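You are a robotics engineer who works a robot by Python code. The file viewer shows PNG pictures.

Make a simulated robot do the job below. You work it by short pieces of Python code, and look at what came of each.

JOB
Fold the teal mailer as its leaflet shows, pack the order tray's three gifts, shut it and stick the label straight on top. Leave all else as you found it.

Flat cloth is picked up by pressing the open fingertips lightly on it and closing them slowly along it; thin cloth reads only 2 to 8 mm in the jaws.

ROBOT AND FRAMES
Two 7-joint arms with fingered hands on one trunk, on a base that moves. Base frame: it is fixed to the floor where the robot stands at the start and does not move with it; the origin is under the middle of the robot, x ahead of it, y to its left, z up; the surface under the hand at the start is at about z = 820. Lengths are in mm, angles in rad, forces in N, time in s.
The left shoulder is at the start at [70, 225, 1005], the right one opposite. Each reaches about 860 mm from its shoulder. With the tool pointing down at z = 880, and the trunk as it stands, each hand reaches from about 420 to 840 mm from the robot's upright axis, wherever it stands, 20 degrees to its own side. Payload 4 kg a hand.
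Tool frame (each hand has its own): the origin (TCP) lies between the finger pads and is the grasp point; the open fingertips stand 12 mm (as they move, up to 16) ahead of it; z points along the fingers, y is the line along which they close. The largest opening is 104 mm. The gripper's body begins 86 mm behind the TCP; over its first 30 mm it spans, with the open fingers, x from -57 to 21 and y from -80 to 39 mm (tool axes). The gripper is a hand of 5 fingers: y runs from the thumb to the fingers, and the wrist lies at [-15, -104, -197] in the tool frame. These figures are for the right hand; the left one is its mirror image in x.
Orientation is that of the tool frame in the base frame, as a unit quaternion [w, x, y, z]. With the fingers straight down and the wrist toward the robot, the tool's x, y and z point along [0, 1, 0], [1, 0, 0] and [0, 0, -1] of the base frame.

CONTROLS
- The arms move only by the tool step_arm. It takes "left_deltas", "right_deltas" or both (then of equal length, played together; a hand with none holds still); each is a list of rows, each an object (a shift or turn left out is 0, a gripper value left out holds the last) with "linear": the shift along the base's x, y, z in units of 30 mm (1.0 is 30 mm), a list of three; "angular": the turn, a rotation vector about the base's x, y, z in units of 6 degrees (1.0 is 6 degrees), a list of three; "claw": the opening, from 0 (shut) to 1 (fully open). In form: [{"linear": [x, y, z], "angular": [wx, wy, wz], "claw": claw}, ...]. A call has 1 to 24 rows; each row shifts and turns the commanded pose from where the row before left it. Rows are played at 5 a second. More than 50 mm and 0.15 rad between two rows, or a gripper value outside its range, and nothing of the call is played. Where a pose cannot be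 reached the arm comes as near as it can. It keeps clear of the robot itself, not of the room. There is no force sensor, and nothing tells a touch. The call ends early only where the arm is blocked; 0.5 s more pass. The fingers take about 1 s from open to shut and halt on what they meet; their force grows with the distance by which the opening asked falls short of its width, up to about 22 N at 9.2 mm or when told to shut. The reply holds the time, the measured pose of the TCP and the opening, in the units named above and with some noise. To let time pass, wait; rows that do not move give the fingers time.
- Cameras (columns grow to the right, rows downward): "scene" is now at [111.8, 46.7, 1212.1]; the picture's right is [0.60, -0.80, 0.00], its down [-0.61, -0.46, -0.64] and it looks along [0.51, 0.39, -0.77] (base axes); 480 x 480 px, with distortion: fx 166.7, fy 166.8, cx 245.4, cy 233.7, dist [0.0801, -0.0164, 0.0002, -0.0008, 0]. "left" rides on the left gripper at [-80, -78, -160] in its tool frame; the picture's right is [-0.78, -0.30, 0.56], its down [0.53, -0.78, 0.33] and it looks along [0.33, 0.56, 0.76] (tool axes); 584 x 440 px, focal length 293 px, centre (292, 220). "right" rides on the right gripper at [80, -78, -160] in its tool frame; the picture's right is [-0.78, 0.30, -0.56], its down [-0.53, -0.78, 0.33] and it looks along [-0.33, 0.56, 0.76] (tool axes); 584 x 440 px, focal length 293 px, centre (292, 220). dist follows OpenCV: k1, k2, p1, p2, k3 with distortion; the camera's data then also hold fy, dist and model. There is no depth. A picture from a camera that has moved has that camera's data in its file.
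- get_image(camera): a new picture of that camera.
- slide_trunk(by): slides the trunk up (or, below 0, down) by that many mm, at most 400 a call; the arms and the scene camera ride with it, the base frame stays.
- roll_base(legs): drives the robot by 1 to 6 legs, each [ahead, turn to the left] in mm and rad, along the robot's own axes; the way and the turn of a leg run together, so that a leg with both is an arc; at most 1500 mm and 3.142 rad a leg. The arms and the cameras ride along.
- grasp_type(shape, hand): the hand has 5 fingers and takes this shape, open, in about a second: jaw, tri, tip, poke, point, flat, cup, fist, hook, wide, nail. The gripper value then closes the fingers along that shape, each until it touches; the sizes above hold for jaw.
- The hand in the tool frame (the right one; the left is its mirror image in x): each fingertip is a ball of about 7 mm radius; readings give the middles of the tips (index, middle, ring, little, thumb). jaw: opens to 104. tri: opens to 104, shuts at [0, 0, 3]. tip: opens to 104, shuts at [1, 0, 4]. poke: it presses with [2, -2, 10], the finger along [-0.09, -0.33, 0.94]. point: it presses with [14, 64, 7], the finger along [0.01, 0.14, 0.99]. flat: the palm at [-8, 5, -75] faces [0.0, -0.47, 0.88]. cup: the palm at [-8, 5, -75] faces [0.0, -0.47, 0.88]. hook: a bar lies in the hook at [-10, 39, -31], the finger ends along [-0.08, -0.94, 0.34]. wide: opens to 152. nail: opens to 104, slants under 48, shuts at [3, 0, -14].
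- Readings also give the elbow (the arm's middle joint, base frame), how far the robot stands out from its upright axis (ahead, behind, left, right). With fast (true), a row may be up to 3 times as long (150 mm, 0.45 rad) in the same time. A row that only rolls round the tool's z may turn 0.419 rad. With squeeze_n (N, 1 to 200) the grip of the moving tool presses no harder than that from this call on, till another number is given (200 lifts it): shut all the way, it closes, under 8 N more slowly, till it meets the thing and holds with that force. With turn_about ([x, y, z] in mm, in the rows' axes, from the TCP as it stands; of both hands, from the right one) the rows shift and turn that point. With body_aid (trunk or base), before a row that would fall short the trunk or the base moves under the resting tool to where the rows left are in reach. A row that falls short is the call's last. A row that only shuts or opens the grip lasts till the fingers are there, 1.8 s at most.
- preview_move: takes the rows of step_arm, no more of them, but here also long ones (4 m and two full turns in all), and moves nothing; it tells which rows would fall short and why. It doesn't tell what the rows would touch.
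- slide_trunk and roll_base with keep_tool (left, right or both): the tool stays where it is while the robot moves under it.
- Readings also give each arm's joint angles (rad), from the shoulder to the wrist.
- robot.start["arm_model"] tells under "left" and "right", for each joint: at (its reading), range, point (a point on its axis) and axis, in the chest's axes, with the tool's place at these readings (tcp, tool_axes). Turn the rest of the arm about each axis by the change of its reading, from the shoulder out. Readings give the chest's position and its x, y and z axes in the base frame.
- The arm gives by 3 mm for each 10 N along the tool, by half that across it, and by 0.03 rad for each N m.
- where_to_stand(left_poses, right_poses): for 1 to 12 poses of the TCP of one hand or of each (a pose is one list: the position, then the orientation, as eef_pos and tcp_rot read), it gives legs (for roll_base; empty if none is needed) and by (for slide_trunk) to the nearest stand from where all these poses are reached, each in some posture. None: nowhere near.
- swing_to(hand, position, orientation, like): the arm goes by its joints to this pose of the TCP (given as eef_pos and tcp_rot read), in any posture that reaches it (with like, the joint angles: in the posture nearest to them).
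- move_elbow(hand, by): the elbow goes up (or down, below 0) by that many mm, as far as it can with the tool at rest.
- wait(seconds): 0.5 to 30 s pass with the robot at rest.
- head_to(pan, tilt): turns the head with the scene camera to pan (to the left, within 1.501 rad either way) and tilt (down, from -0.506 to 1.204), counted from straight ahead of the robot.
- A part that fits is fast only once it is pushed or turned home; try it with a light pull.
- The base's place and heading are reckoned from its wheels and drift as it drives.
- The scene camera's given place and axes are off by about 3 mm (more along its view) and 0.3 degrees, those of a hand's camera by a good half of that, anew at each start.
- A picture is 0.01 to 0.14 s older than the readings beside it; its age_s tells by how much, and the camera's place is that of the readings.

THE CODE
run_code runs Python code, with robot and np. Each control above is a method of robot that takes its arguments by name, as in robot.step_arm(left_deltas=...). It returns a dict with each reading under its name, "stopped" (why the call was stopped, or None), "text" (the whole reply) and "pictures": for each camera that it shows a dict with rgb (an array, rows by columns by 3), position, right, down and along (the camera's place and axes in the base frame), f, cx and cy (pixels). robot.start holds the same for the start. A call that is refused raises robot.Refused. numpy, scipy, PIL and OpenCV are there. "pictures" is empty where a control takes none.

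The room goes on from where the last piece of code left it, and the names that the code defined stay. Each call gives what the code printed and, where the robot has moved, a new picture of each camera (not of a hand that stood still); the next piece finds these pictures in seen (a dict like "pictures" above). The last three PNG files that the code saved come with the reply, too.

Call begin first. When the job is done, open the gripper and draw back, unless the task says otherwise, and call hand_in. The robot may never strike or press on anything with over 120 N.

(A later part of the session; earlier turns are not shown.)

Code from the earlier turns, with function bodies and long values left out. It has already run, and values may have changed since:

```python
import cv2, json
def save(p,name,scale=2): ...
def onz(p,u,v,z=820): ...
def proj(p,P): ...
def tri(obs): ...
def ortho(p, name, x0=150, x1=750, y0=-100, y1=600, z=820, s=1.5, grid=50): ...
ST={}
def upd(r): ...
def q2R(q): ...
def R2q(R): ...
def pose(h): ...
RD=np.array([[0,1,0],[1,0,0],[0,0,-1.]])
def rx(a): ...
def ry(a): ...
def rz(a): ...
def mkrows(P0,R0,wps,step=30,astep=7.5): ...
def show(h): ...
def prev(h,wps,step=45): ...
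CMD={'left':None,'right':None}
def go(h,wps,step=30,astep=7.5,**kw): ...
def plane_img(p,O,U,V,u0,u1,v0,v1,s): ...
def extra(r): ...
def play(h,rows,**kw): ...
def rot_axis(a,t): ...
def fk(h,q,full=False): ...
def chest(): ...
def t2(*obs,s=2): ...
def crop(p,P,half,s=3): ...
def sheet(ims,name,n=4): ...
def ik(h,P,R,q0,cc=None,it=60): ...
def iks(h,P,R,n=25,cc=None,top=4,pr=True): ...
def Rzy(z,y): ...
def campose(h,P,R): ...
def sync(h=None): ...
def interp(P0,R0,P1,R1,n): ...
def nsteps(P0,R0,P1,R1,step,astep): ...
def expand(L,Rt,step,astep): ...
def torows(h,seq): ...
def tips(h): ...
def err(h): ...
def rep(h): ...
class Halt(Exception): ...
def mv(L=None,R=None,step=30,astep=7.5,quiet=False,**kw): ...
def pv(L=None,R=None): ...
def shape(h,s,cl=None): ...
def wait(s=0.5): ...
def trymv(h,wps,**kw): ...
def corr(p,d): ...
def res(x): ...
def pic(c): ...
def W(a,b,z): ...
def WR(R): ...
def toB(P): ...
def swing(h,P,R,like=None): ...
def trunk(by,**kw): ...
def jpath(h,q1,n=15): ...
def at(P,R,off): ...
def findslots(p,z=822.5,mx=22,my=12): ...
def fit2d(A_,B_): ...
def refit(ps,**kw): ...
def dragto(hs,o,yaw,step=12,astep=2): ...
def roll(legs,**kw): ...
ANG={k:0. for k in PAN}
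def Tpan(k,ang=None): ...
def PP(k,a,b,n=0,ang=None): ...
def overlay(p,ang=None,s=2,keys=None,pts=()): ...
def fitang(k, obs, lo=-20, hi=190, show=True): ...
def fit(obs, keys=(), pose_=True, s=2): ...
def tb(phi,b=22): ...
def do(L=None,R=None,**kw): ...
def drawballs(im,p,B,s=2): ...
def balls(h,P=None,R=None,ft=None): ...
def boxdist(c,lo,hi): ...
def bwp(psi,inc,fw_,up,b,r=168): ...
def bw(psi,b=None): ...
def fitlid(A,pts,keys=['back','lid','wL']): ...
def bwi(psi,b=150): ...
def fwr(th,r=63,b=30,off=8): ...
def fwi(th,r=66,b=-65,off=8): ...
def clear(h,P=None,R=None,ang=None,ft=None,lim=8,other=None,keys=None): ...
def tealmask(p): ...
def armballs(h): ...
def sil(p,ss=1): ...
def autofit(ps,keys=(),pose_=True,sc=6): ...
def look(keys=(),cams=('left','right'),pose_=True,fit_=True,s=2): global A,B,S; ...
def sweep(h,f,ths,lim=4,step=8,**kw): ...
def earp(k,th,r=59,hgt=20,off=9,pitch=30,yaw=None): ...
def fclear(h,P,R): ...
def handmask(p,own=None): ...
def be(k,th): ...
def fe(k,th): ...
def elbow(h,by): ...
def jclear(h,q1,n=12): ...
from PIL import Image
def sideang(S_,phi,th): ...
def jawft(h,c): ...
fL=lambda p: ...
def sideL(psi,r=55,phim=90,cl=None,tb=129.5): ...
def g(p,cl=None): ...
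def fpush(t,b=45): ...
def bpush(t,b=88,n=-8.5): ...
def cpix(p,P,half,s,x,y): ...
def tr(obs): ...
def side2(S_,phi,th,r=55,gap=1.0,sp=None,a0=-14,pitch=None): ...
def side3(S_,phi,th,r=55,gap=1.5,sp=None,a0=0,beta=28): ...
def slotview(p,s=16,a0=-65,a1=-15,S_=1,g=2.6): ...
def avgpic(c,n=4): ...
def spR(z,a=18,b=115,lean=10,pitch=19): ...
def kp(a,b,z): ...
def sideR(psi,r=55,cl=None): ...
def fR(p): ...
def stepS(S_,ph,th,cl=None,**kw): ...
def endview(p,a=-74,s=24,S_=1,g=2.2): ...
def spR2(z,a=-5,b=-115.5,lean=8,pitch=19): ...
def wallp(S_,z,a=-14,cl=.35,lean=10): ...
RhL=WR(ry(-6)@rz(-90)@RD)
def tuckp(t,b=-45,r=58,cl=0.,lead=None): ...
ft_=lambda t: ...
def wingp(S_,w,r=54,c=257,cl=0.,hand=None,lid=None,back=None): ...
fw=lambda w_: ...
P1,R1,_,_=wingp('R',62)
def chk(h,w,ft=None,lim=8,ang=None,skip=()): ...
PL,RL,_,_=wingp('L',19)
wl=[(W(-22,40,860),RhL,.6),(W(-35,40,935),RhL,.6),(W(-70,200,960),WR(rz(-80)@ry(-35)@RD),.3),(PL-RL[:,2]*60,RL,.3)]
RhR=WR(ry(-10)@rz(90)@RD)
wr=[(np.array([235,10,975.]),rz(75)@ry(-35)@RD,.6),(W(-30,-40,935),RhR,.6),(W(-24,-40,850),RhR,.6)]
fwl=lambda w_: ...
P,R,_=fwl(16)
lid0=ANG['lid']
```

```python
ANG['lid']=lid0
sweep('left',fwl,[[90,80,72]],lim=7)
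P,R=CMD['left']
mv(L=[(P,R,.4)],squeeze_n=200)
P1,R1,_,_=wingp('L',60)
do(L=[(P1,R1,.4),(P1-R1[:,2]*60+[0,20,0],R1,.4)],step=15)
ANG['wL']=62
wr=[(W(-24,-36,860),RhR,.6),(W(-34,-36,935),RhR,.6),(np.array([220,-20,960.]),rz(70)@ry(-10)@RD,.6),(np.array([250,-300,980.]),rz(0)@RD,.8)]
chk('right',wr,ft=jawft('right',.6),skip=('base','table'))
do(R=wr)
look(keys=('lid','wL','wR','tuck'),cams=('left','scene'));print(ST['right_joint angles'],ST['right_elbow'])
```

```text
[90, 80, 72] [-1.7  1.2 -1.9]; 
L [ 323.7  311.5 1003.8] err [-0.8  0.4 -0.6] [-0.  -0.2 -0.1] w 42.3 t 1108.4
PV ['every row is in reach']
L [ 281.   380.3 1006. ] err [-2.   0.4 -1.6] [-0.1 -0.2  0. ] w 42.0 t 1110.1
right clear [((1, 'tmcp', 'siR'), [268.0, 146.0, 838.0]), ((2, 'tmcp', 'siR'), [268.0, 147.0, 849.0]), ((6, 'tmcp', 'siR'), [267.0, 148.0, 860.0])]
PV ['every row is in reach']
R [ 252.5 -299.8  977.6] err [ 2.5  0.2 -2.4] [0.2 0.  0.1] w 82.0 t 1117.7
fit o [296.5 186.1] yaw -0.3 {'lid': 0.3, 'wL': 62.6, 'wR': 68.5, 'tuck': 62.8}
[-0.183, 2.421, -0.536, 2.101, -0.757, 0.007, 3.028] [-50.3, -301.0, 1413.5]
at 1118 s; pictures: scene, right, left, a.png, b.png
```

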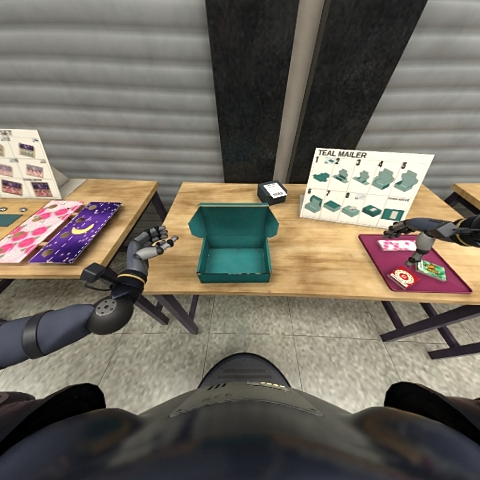

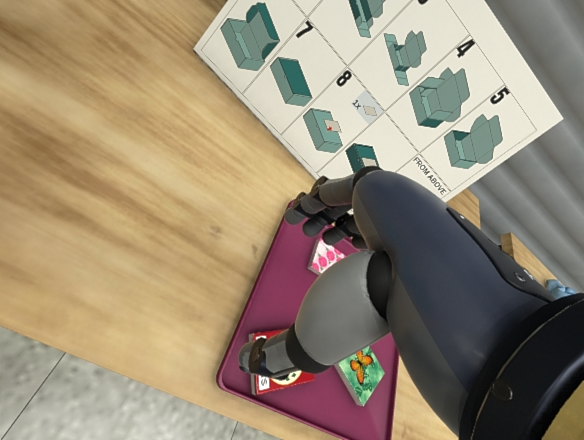

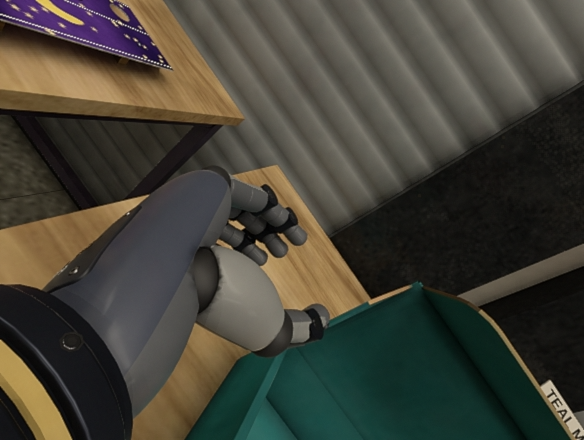

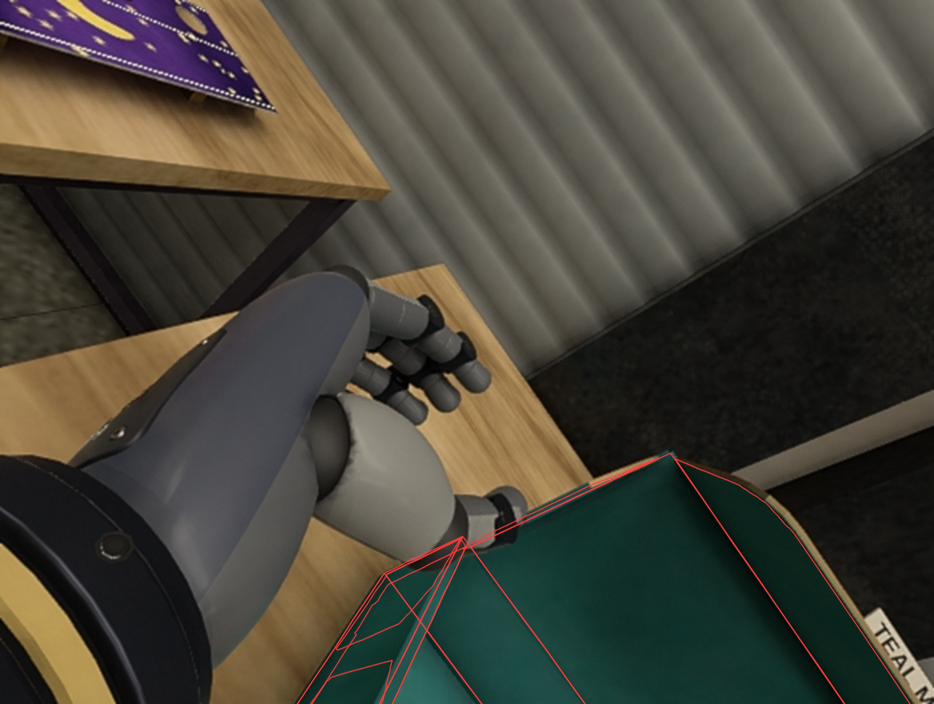

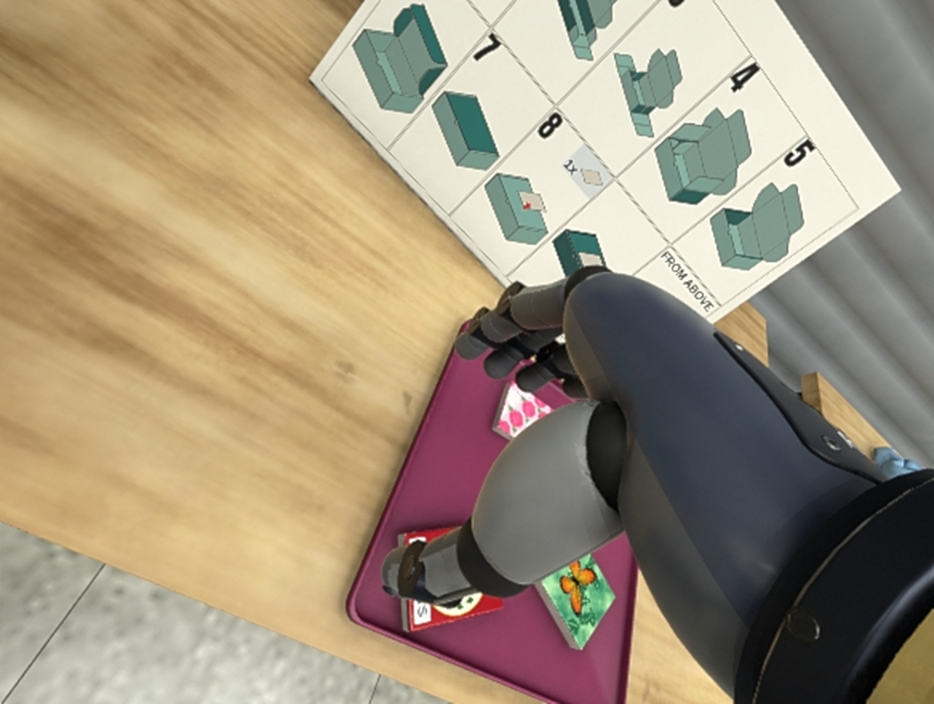

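```python
out=iks('right',np.array([250,-330,1000.]),RD,n=40,top=8)
for m,q,el in out[:12]: print(round(m,2),q.round(2),el.round(),jpath('right',q),jclear('right',q))
```

```text
  m 0.48 [ 1.6   1.78 -1.53  2.03  1.42 -1.01  0.3 ] el [-159. -402. 1178.]
  m 0.48 [-0.41  1.21  0.73  2.03  1.25 -1.35  0.21] el [-138. -389. 1077.]
  m 0.48 [-0.28  1.16  0.67  2.03  1.22 -1.42  0.18] el [-130. -382. 1058.]
  m 0.48 [-0.31  1.17  0.68  2.03  1.23 -1.4   0.19] el [-132. -384. 1063.]
  m 0.38 [-0.02  0.98  0.59  2.03  1.09 -1.63  0.09] el [ -97. -355. 1003.]
  m 0.28 [ 0.03  2.28 -0.58  2.03  2.1  -0.23  0.05] el [-101. -332. 1386.]
  m 0.26 [ 1.84 -0.14  1.74  2.03  2.    1.55  1.22] el [ 208.  -48. 1263.]
  m 0.25 [ 1.77 -0.15  1.67  2.03  2.04  1.62  1.25] el [ 213.  -45. 1241.]
0.48 [ 1.6   1.78 -1.53  2.03  1.42 -1.01  0.3 ] [-159. -402. 1178.] (149, array([ 247., -467.,  977.]), array([ 283., -300., 1077.])) []
0.48 [-0.41  1.21  0.73  2.03  1.25 -1.35  0.21] [-138. -389. 1077.] (171, array([ 250., -339.,  977.]), array([ 399., -243., 1065.])) []
0.48 [-0.28  1.16  0.67  2.03  1.22 -1.42  0.18] [-130. -382. 1058.] (174, array([ 250., -348.,  977.]), array([ 400., -248., 1077.])) []
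0.48 [-0.31  1.17  0.68  2.03  1.23 -1.4   0.19] [-132. -384. 1063.] (173, array([ 250., -345.,  977.]), array([ 400., -247., 1074.])) []
0.38 [-0.02  0.98  0.59  2.03  1.09 -1.63  0.09] [ -97. -355. 1003.] (189, array([ 250., -373.,  977.]), array([ 404., -257., 1112.])) []
0.28 [ 0.03  2.28 -0.58  2.03  2.1  -0.23  0.05] [-101. -332. 1386.] (26, array([ 250., -348.,  977.]), array([ 276., -300., 1003.])) []
0.26 [ 1.84 -0.14  1.74  2.03  2.    1.55  1.22] [ 208.  -48. 1263.] (661, array([-273., -466.,  977.]), array([ 319.,  -66., 1523.])) []
0.25 [ 1.77 -0.15  1.67  2.03  2.04  1.62  1.25] [ 213.  -45. 1241.] (649, array([-256., -470.,  977.]), array([ 316.,  -64., 1513.])) []
0.23 [ 0.13  0.84  0.58  2.03  0.98 -1.78  0.  ] [ -67. -329.  971.] (205, array([ 250., -391.,  977.]), array([ 406., -260., 1138.])) []
0.17 [2.72 0.36 2.4  2.03 1.43 0.49 1.05] [  28. -206. 1449.] (829, array([-491., -409.,  868.]), array([ 344.,  -79., 1617.])) []
0.17 [ 0.19  0.78  0.59  2.03  0.93 -1.84 -0.04] [ -53. -316.  960.] (214, array([ 250., -399.,  977.]), array([ 406., -261., 1151.])) []
0.16 [ 1.59  1.78 -1.53  2.03 -1.72  1.01 -2.85] [-159. -402. 1178.] (79, array([ 227., -404.,  977.]), array([ 256., -300., 1032.])) []
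at 1118 s; pictures: none, as the robot has not moved
```

```python
swing('right',np.array([250,-330,1000.]),RD,like=[0.03,2.28,-0.58,2.03,2.1,-0.23,0.05])
elbow('right',-300);print(ST['right_joint angles'],ST['right_elbow'])
```

```text
R [ 249.9 -330.4 1000.6] err [-0.1 -0.4  0.6] [-0.1 -0.2 -0.1] w 82.0 t 1122.9
right P [ 249.9 -330.4 1000.6] y [ 1. -0.  0.] z [ 0. -0. -1.] w 82.0 q [ 0.05  2.26 -0.58  2.03  2.01 -0.25  0.12] el [-107.3, -334.5, 1385.6]
NOTE ['right hand out of reach, approached as far as the arm can: row 1'] None
right P [ 250.7 -329.8  999.7] y [ 1. -0.  0.] z [ 0. -0. -1.] w 82.0 q [ 2.08  1.8  -1.92  2.03  1.36 -1.12  0.27] el [-156.1, -401.8, 1143.8]
R [ 250.7 -329.8  999.7] err [ 0.7  0.2 -0.3] [-0.1 -0.2 -0.1] w 82.0 t 1126.8
[2.075, 1.796, -1.923, 2.032, 1.365, -1.117, 0.274] [-156.1, -401.8, 1143.8]
at 1127 s; pictures: scene, right
```

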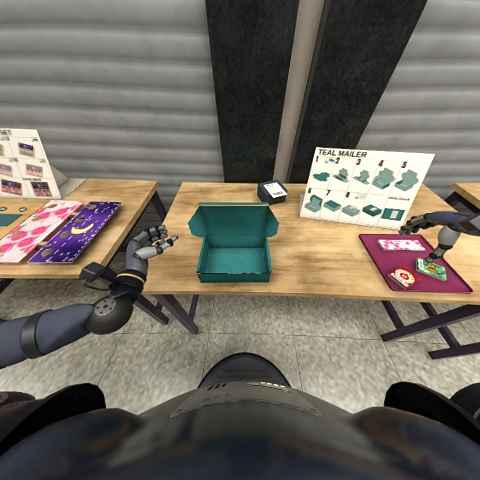

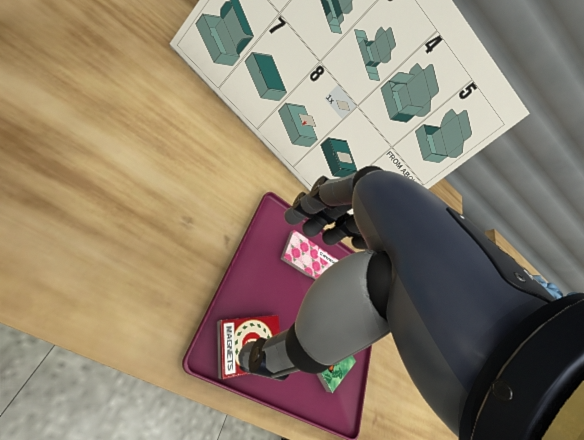

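```python
q,e,el=ik('right',np.array([250,-330,1000.]),RD,np.array([-0.41,1.21,0.73,2.03,1.25,-1.35,0.21]));jp=jpath('right',q);print(q.round(2),jp,jclear('right',q))
if jp[0]<120: swing('right',np.array([250,-330,1000.]),RD,like=q)
G=[]
for P in ([230,-500,930.],[150,-560,960.]):
    do(R=[(np.array(P),RD,0.)]);wait(.5);G.append(avgpic('right',3))
print(ST['right_joint angles'])
save(G[0],'a.png',1.6);save(G[1],'b.png',1.6)
```

```text
[-0.4   1.22  0.73  2.03  1.26 -1.35  0.21] (95, array([ 249., -334., 1000.]), array([ 304., -260., 1046.])) []
R [ 250.7 -329.8  999.9] err [ 0.7  0.2 -0.1] [0.2 0.  0.2] w 82.0 t 1132.7
right P [ 250.7 -329.8  999.9] y [1. 0. 0.] z [-0.  0. -1.] w 82.0 q [-0.37  1.2   0.71  2.03  1.25 -1.36  0.2 ] el [-139.6, -388.7, 1073.3]
PV ['every row is in reach']
R [ 229.3 -500.5  929.6] err [-0.7 -0.5 -0.4] [0.2 0.1 0.2] w 32.8 t 1134.5
PV ['every row is in reach']
R [ 148.6 -560.4  959.5] err [-1.4 -0.4 -0.5] [0.2 0.  0.2] w 0.0 t 1136.7
[-0.449, 1.073, 1.079, 1.353, 1.37, -1.463, -0.651]
at 1137 s; pictures: scene, right, a.png, b.png
```

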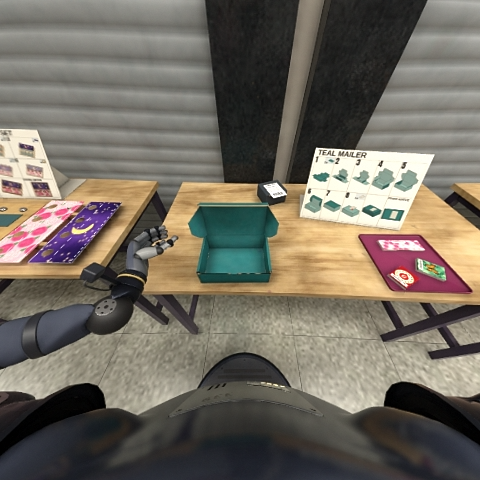

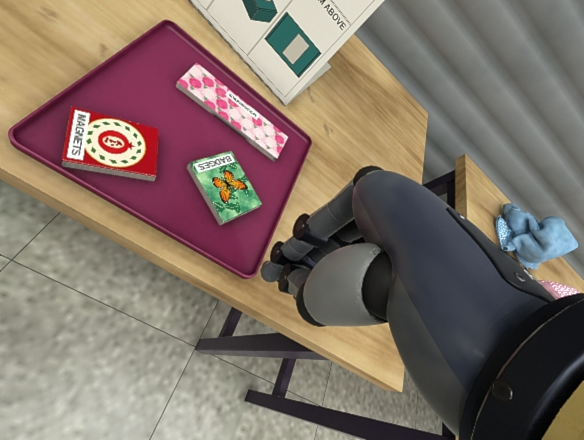

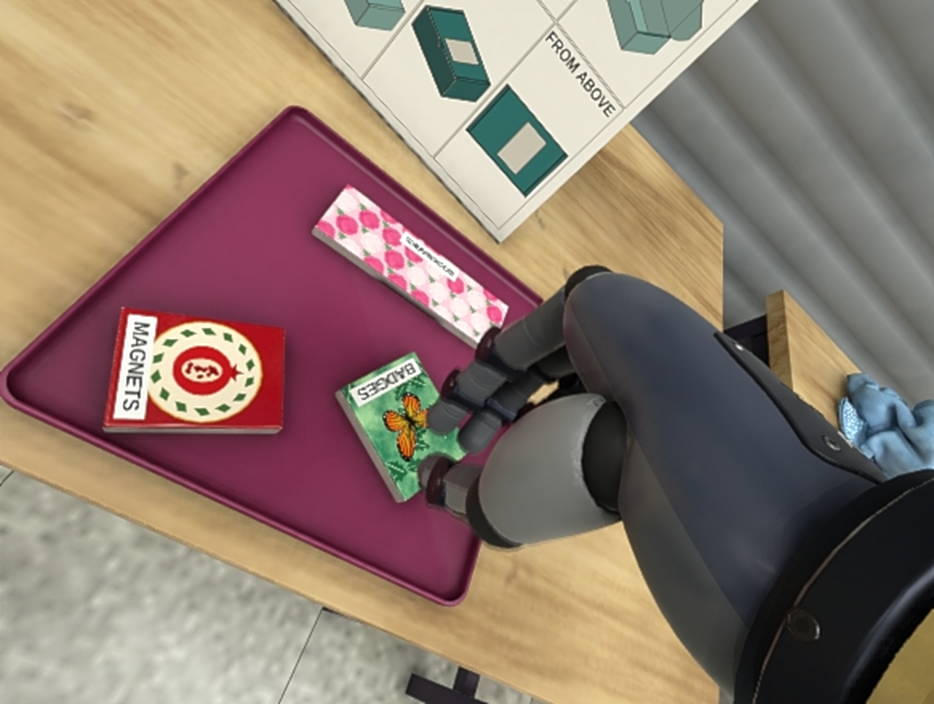

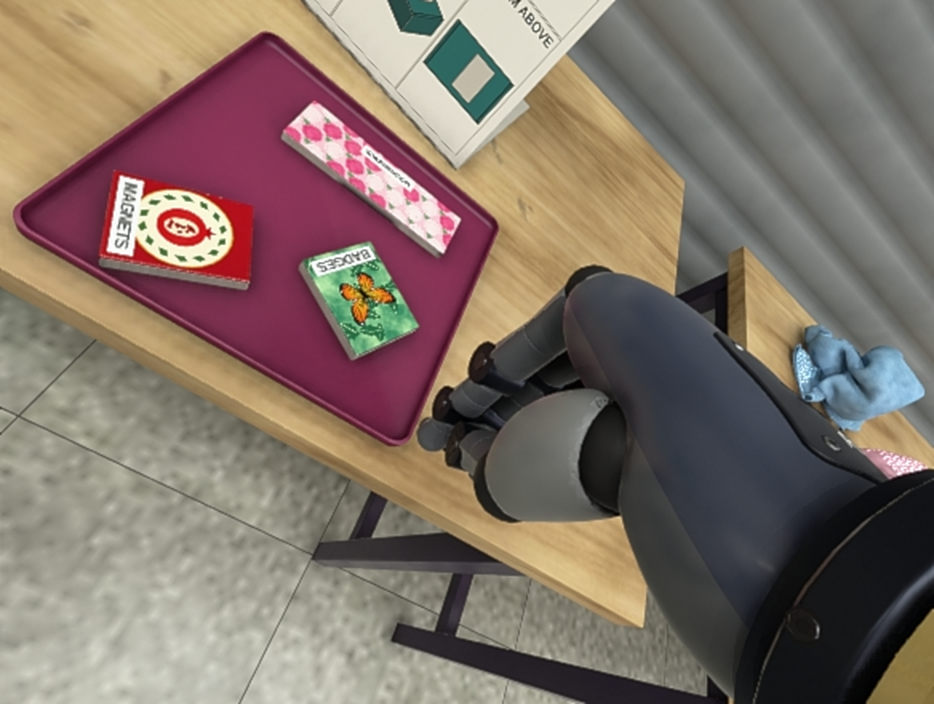

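```python
cor={'red':[((121,308),(112,170)),((285,328),(253,205)),((282,427),(250,283)),((103,425),(99,251))],
'green':[((345,384),(307,259)),((414,352),(372,241)),((405,501),(358,358))],
'pink':[((349,184),(315,100)),((508,305),(461,218)),((481,343),(443,252)),((316,227),(283,130))]}
for k,v in cor.items():
    print(k,[t2((G[0],*a),(G[1],*b),s=1.6) for a,b in v])
def top(p,z,x0=160,x1=440,y0=-600,y1=-310,s=3):
    im=plane_img(p,np.array([0,0,z*1.]),np.array([0,-1.,0]),np.array([1.,0,0]),-y1,-y0,x0,x1,s).copy()
    for x in range(x0+20-x0%20,x1,20): cv2.line(im,(0,int((x1-x)*s)),(10,int((x1-x)*s)),(255,255,0),1);cv2.putText(im,str(x),(12,int((x1-x)*s)+4),0,.4,(255,255,0))
    for y in range(y0+20-y0%20,y1,20): cv2.line(im,(int((y1-y)*s),0),(int((y1-y)*s),10),(255,255,0),1);cv2.putText(im,str(y),(int((y1-y)*s)-16,24),0,.4,(255,255,0))
    return Image.fromarray(im)
sheet([top(G[0],835),top(G[1],835)],'c.png',2)
```

```text
red [(array([ 244.8, -356.6,  838. ]), [0.4, 0.4]), (array([ 279.4, -421.9,  840. ]), [0.2, 0.2]), (array([ 232.7, -448.7,  833.3]), [0.1, 0.1]), (array([ 195. , -384.3,  844.8]), [0.1, 0.1])]
green [(array([ 272.4, -467.3,  832.9]), [0.2, 0.2]), (array([ 315. , -496.5,  838.1]), [1.0, 1.0]), (array([ 228.7, -530.9,  831.4]), [0.3, 0.3])]
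pink [(array([ 398.9, -403.7,  838.4]), [0.1, 0.1]), (array([ 402.4, -551.5,  835. ]), [0.3, 0.3]), (array([ 380. , -556. ,  806.5]), [2.8, 2.8]), (array([ 349.9, -403.4,  840.4]), [0.1, 0.1])]
at 1137 s; pictures: c.png
```

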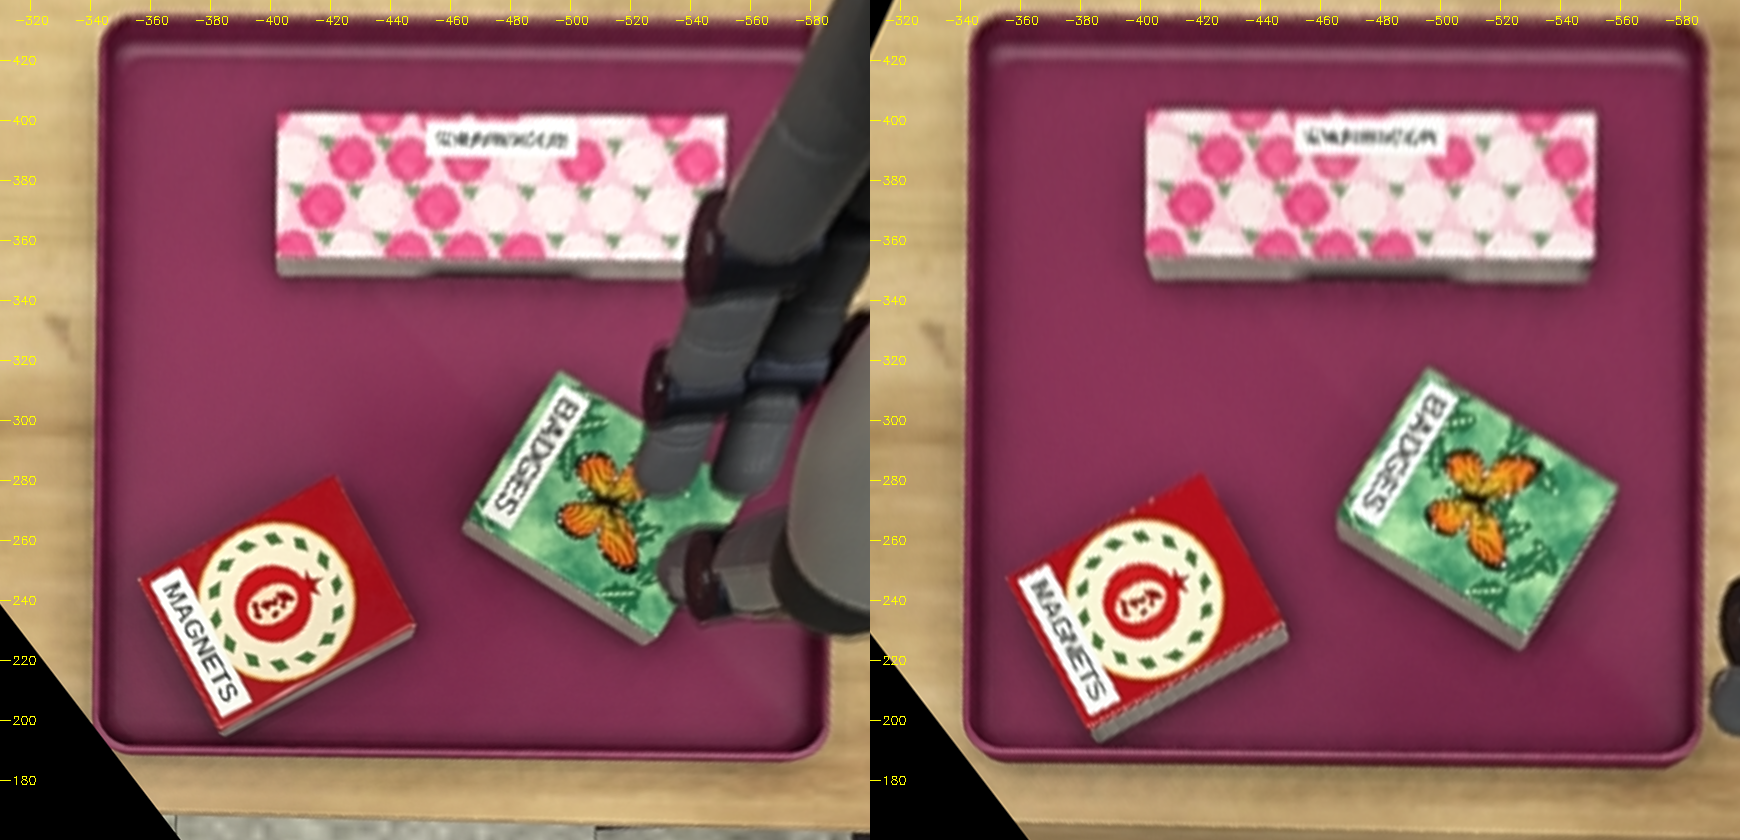

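```python
GF={'pink':(np.array([378.5,-477.]),0.,49.),'red':(np.array([239.7,-402.4]),28.2,56.4),'green':(np.array([272.9,-512.5]),-30.7,58.2)}
shape('right','tri',.62);print(ST['right_fingertips'])
def gp(k,z,cl,sh=0):
    c,yaw,w=GF[k];R=rz(yaw)@RD
    return np.r_[c,z]+R[:,0]*(2.5+sh),R,cl
print(clear('right',*gp('pink',838,.6)[:2],lim=20)[:4],fclear('right',*gp('pink',838,.6)[:2]))
do(R=[gp('pink',920,.62),gp('pink',860,.62)],step=20);wait(.5)
B=avgpic('right',2)
def showtips(p,h,z,s=1.6):
    im=np.array(Image.fromarray(p['rgb']).resize((int(p['rgb'].shape[1]*s),int(p['rgb'].shape[0]*s)),Image.LANCZOS))
    for t in tips(h)[[0,1,4]]:
        c=np.array([[t[0]+7.5*np.cos(u),t[1]+7.5*np.sin(u),z] for u in np.linspace(0,6.3,20)]);cv2.polylines(im,[((proj(p,c)+.5)*s-.5).astype(np.int32)],True,(0,255,255),1,cv2.LINE_AA)
    return Image.fromarray(im)
showtips(B,'right',835).save('b.png');print(tips('right').round(1))
```

```text
[[9.2, 38.9, 4.6], [-8.7, 39.2, 4.2], [-25.0, -7.0, -54.9], [-36.2, -7.7, -61.8], [-0.5, -38.5, 3.2]]
[(6, 'tip0', 'table'), (6, 'tip1', 'table'), (7, 'thumb', 'table'), (39, 'dip1', 'LEAFLET')] ('fore: leaf 233 zmin 990', array([ 0.5,  1. , -0.3,  1. ,  1.3, -1. , -0.5]), np.float64(0.0))
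PV ['every row is in reach']
R [ 377.8 -474.   859.8] err [-0.7  0.5 -0.2] [0.2 0.  0.2] w 65.3 t 1143.1
[[ 416.8 -464.7  855.3]
 [ 418.4 -482.7  856.1]
 [ 371.  -499.2  914.7]
 [ 370.3 -510.4  921.6]
 [ 337.3 -474.2  857.2]]
at 1144 s; pictures: scene, right, b.png
```

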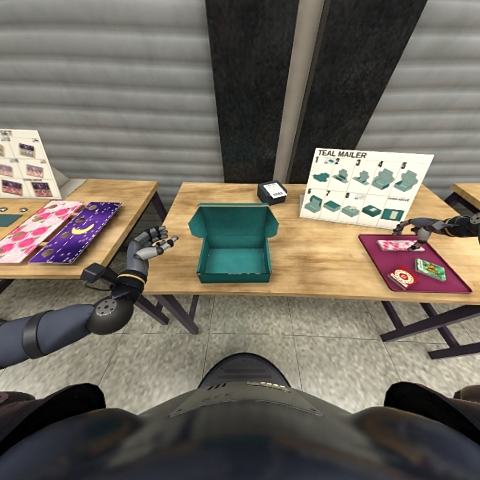

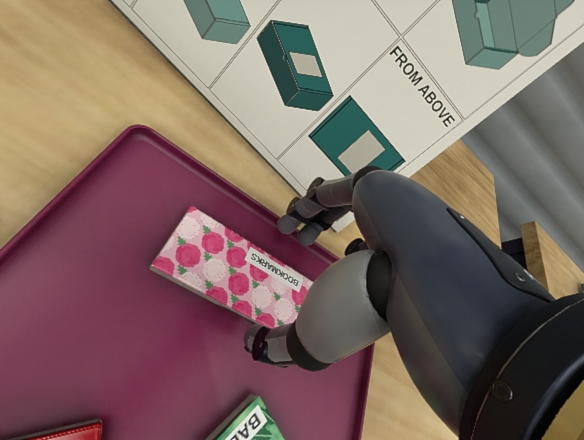

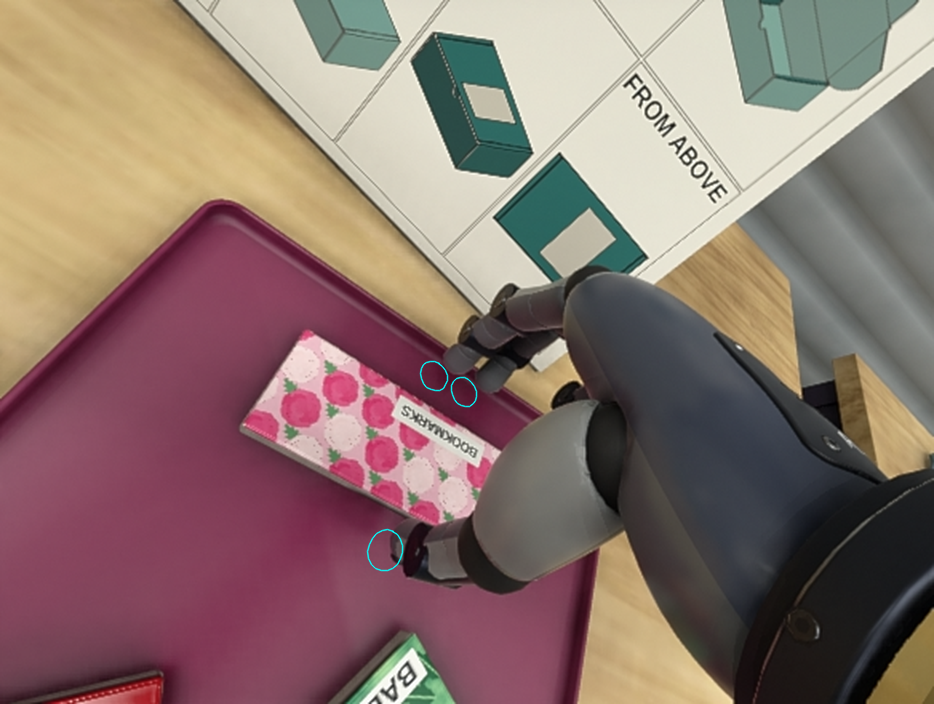

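```python
def gp(k,z,cl,sh=0):
    c,yaw,w=GF[k];R=rz(yaw)@RD
    return np.r_[c,z]+R[:,0]*sh,R,cl
def pick(k,cl,sh=0):
    mv(R=[gp(k,846,cl,sh)],step=10,quiet=True);wait(.5);e0=err('right')[0][2]
    for z in (840,837,835,833,831):
        mv(R=[gp(k,z,cl,sh)],quiet=True);wait(.5);e=err('right')[0];print(z,pose('right')[0][2].round(1),e.round(1))
        if e[2]-e0>1.3: break
    zc=pose('right')[0][2]-e0+0.3
    mv(R=[gp(k,zc,cl,sh)],quiet=True)
    mv(R=[gp(k,zc,0,sh)],squeeze_n=10);wait(.5);print('zc',zc,ST['right_fingertips'])
    mv(R=[gp(k,zc+25,0,sh)],step=6);return zc
zc=pick('pink',.57)
B=pic('right');save(B,'b.png',1.6)
```

```text
840 839.4 [ 0.4 -0.3 -0.6]
837 837.2 [-0.9 -1.1  0.2]
R [ 378.9 -476.8  839.3] err [0.4 0.2 0.6] [0.2 0.  0.2] w 41.2 t 1149.1
zc 838.7 [[8.3, 27.2, 4.0], [-9.6, 27.2, 4.1], [-24.2, -7.1, -63.2], [-35.5, -8.3, -69.1], [0.7, -30.2, 2.9]]
R [ 378.7 -476.2  863.2] err [ 0.2  0.8 -0.5] [0.2 0.  0.2] w 34.0 t 1151.1
at 1151 s; pictures: scene, right, b.png
```

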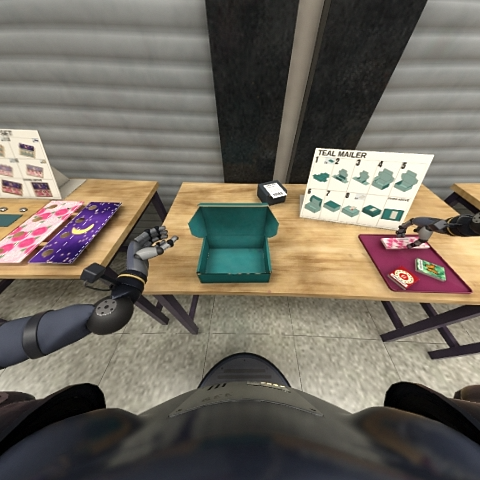

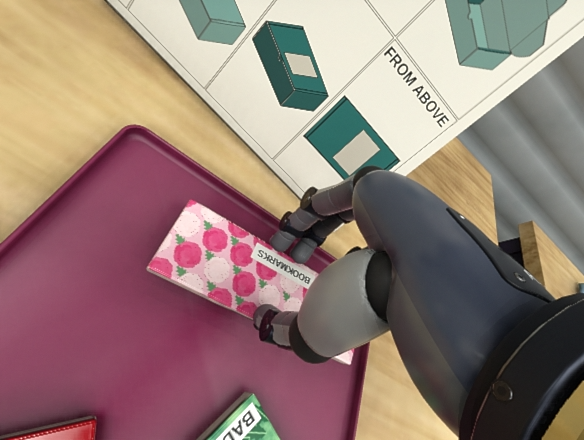

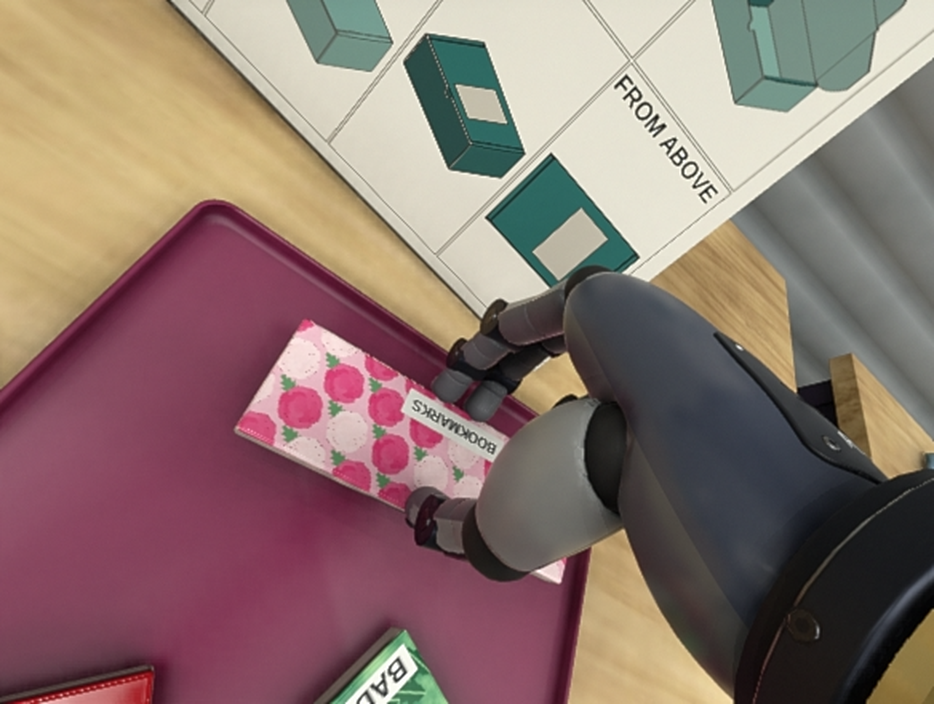

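```python
mv(R=[gp('pink',864,.57)],squeeze_n=200);wait(.5)
B=avgpic('right',2);top(B,835,x0=320,x1=440,y0=-570,y1=-380,s=5).save('c.png');showtips(B,'right',835).save('b.png')
```

```text
R [ 378.7 -476.2  863.1] err [ 0.2  0.8 -0.9] [0.2 0.  0.2] w 60.4 t 1152.5
at 1153 s; pictures: scene, right, c.png, b.png
```

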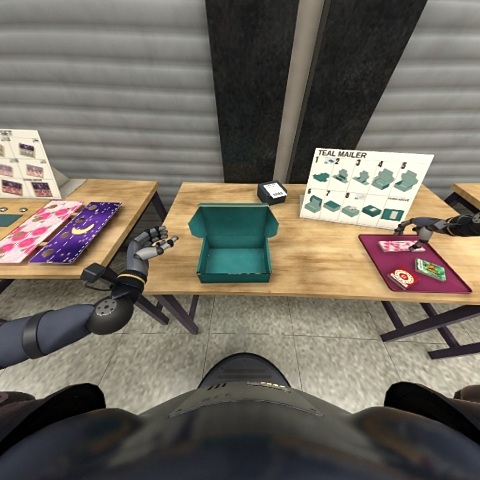

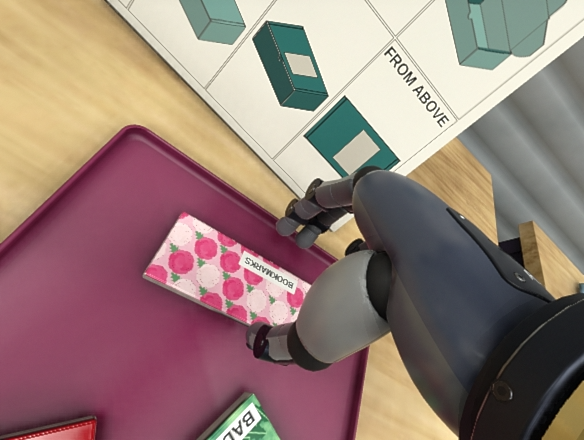

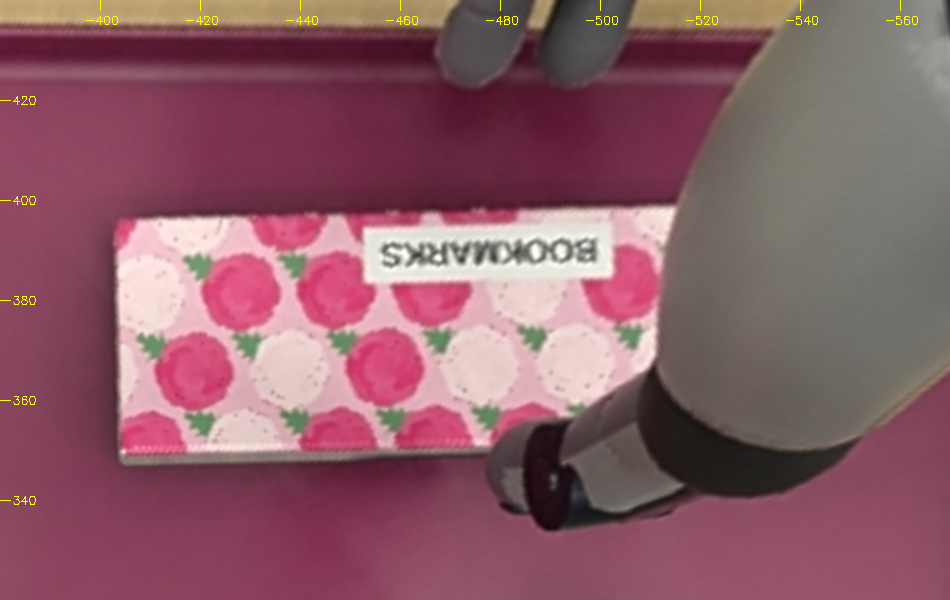

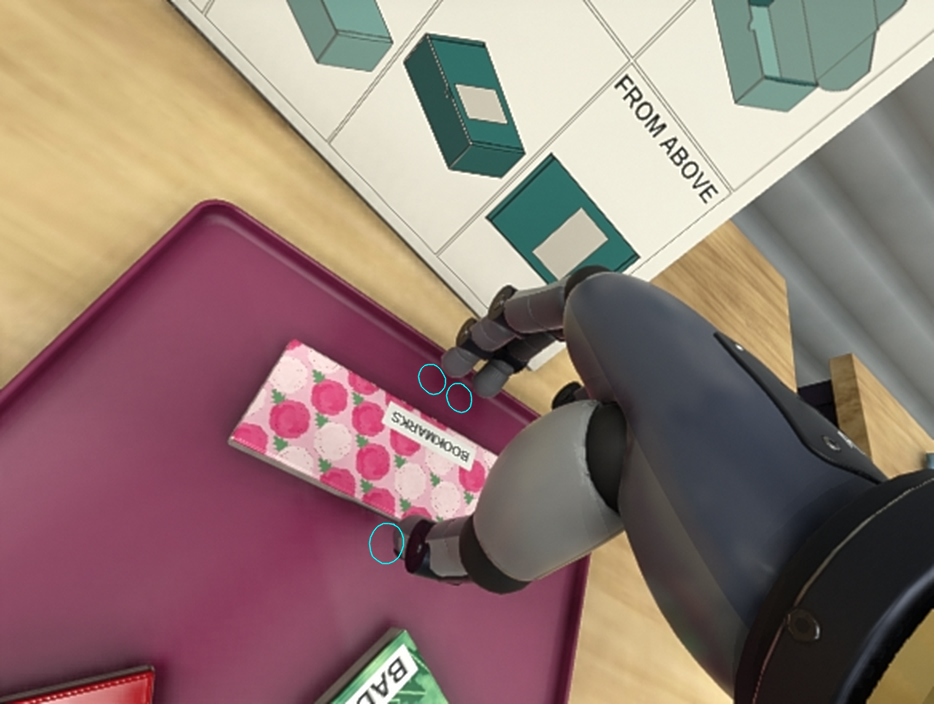

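```python
print(t2((B,400,628),(G[0],414,352),(G[1],372,241),s=1.6),t2((B,152,667),(G[0],285,328),(G[1],253,205),s=1.6))
GF['pink']=(np.array([374.5,-478.]),1.2,48.)
mv(R=[gp('pink',846,.57)],step=10);
for z in (838,835,833,831,829):
    mv(R=[gp('pink',z,.57)],quiet=True);wait(.7);e=err('right')[0];print(z,pose('right')[0][2].round(1),e.round(1),ST['right_fingertips'][0],ST['right_fingertips'][4])
    if e[2]>2.8: break
save(pic('right'),'b.png',1.6)
```

```text
(array([ 315.4, -495.8,  836.4]), [2.2, 0.6, 2.0]) (array([ 281.9, -421.3,  836. ]), [0.3, 0.7, 0.5])
R [ 374.5 -477.9  846. ] err [0.  0.1 0. ] [ 0.2  0.1 -0.1] w 60.4 t 1153.8
838 837.7 [ 0.4  0.  -0.3] [8.8, 37.0, 4.8] [-0.1, -38.6, 2.9]
835 835.4 [ 0.4 -0.4  0.4] [9.2, 36.7, 3.3] [-0.1, -38.6, 2.9]
833 835.7 [ 0.8 -0.7  2.7] [9.2, 36.7, 3.3] [-0.1, -38.6, 2.9]
831 835.4 [ 0.5 -0.3  4.4] [9.2, 36.7, 3.3] [0.1, -38.7, 3.2]
at 1159 s; pictures: scene, right, b.png
```

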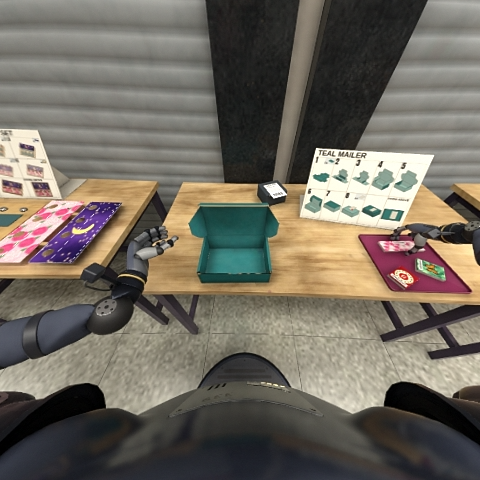

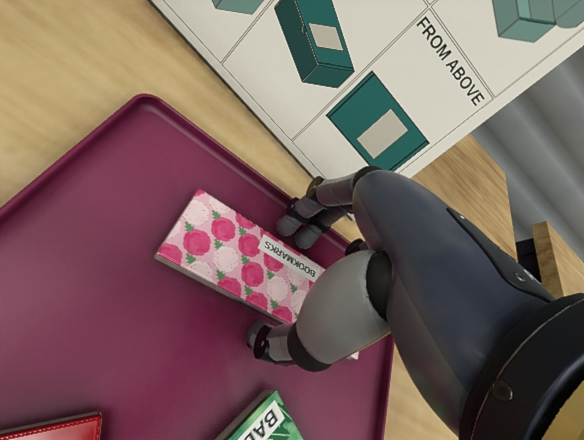

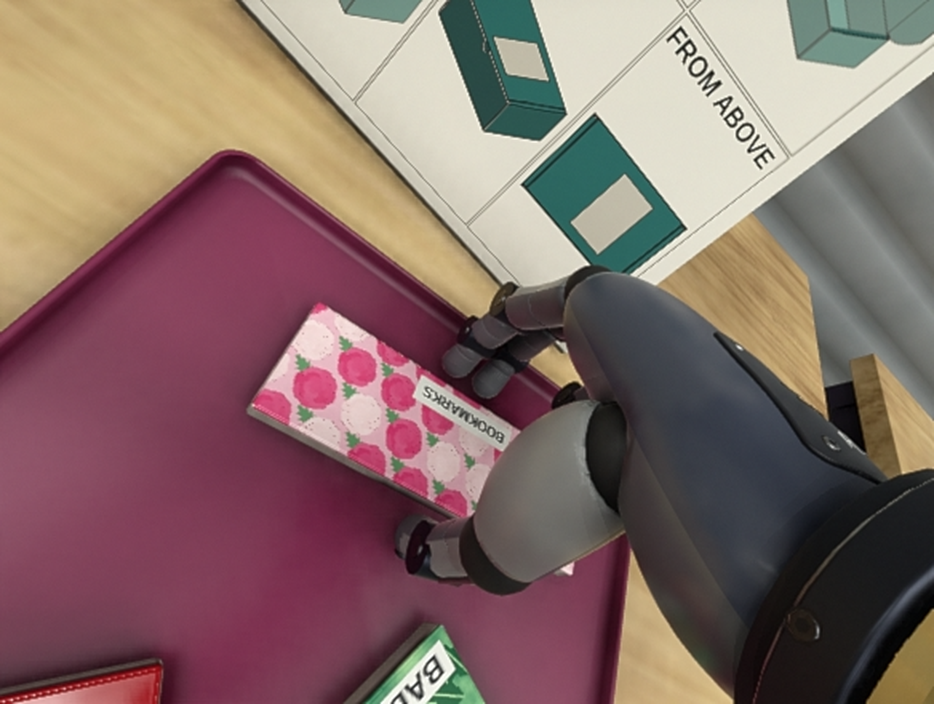

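```python
mv(R=[gp('pink',834.8,.57)],quiet=True)
mv(R=[gp('pink',834.8,0)],squeeze_n=10);wait(.5);print(ST['right_fingertips'])
mv(R=[gp('pink',850,0)],step=5);wait(1);print(ST['right_fingertips'],ST['right_grip_width'])
save(pic('right'),'b.png',1.6)
```

```text
R [ 373.3 -477.5  835.7] err [-1.2  0.5  0.9] [ 0.   0.  -0.1] w 48.4 t 1160.1
[[7.7, 28.0, 3.8], [-9.0, 28.2, 5.0], [-25.1, -6.4, -56.0], [-36.1, -8.0, -62.2], [-0.2, -32.7, 3.4]]
R [ 373.8 -479.2  849.6] err [-0.7 -1.2 -0.4] [ 0.1  0.1 -0.1] w 41.8 t 1161.9
[[9.1, 27.2, 4.3], [-9.6, 26.7, 4.7], [-25.0, -3.6, -65.4], [-36.6, -6.3, -70.9], [0.5, -30.9, 3.0]] 41.8
at 1163 s; pictures: scene, right, b.png
```

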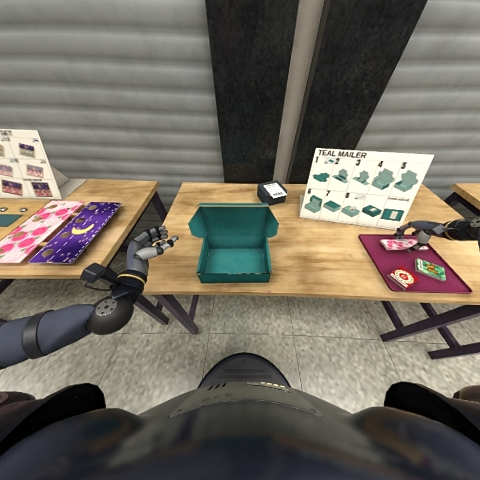

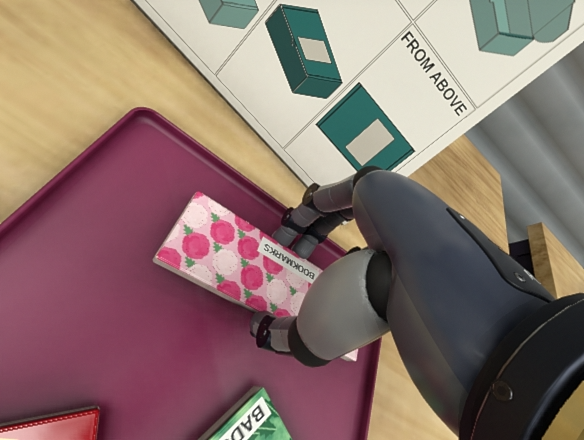

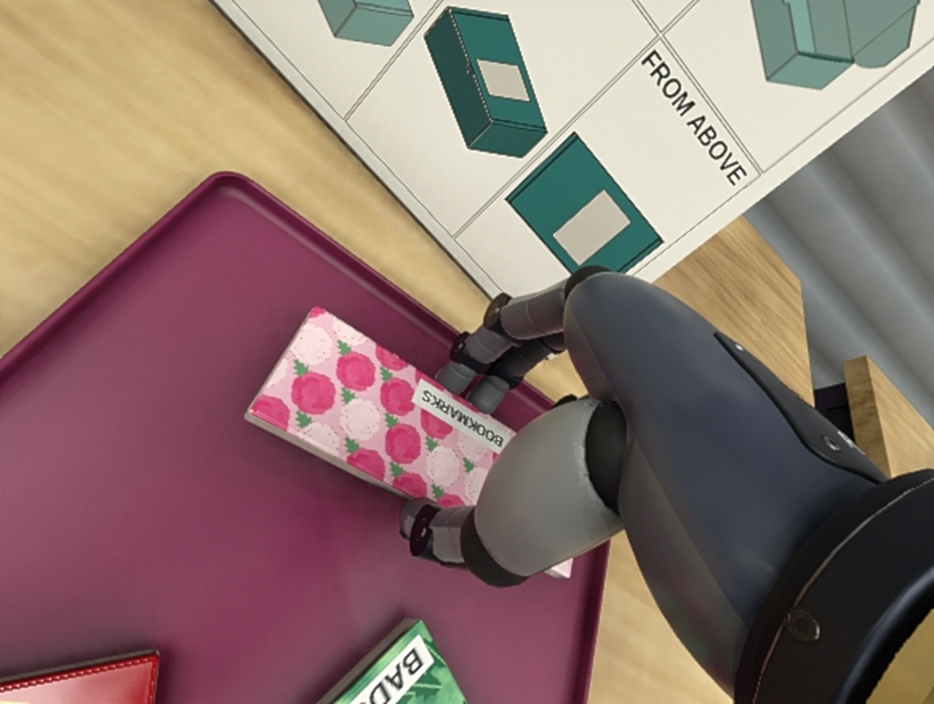

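```python
def sp_(): f=np.array(ST['right_fingertips']);return round(f[:2,1].mean()-f[4,1],1)
wait(2);print(sp_())
do(R=[gp('pink',865,0),(np.array([300,-250,865.]),RD,0),(np.array([245,-70,865.]),RD,0)],step=18);print(sp_())
look(keys=('lid',),cams=('left','right','scene'))
```

```text
57.8
PV ['every row is in reach']
R [245.6 -69.1 865.4] err [0.6 0.9 0.4] [-0.2  0.   0. ] w 41.3 t 1170.9
57.4
fit o [294.8 185.3] yaw 0.2 {'lid': 0.2}
at 1171 s; pictures: scene, right, a.png, b.png
```

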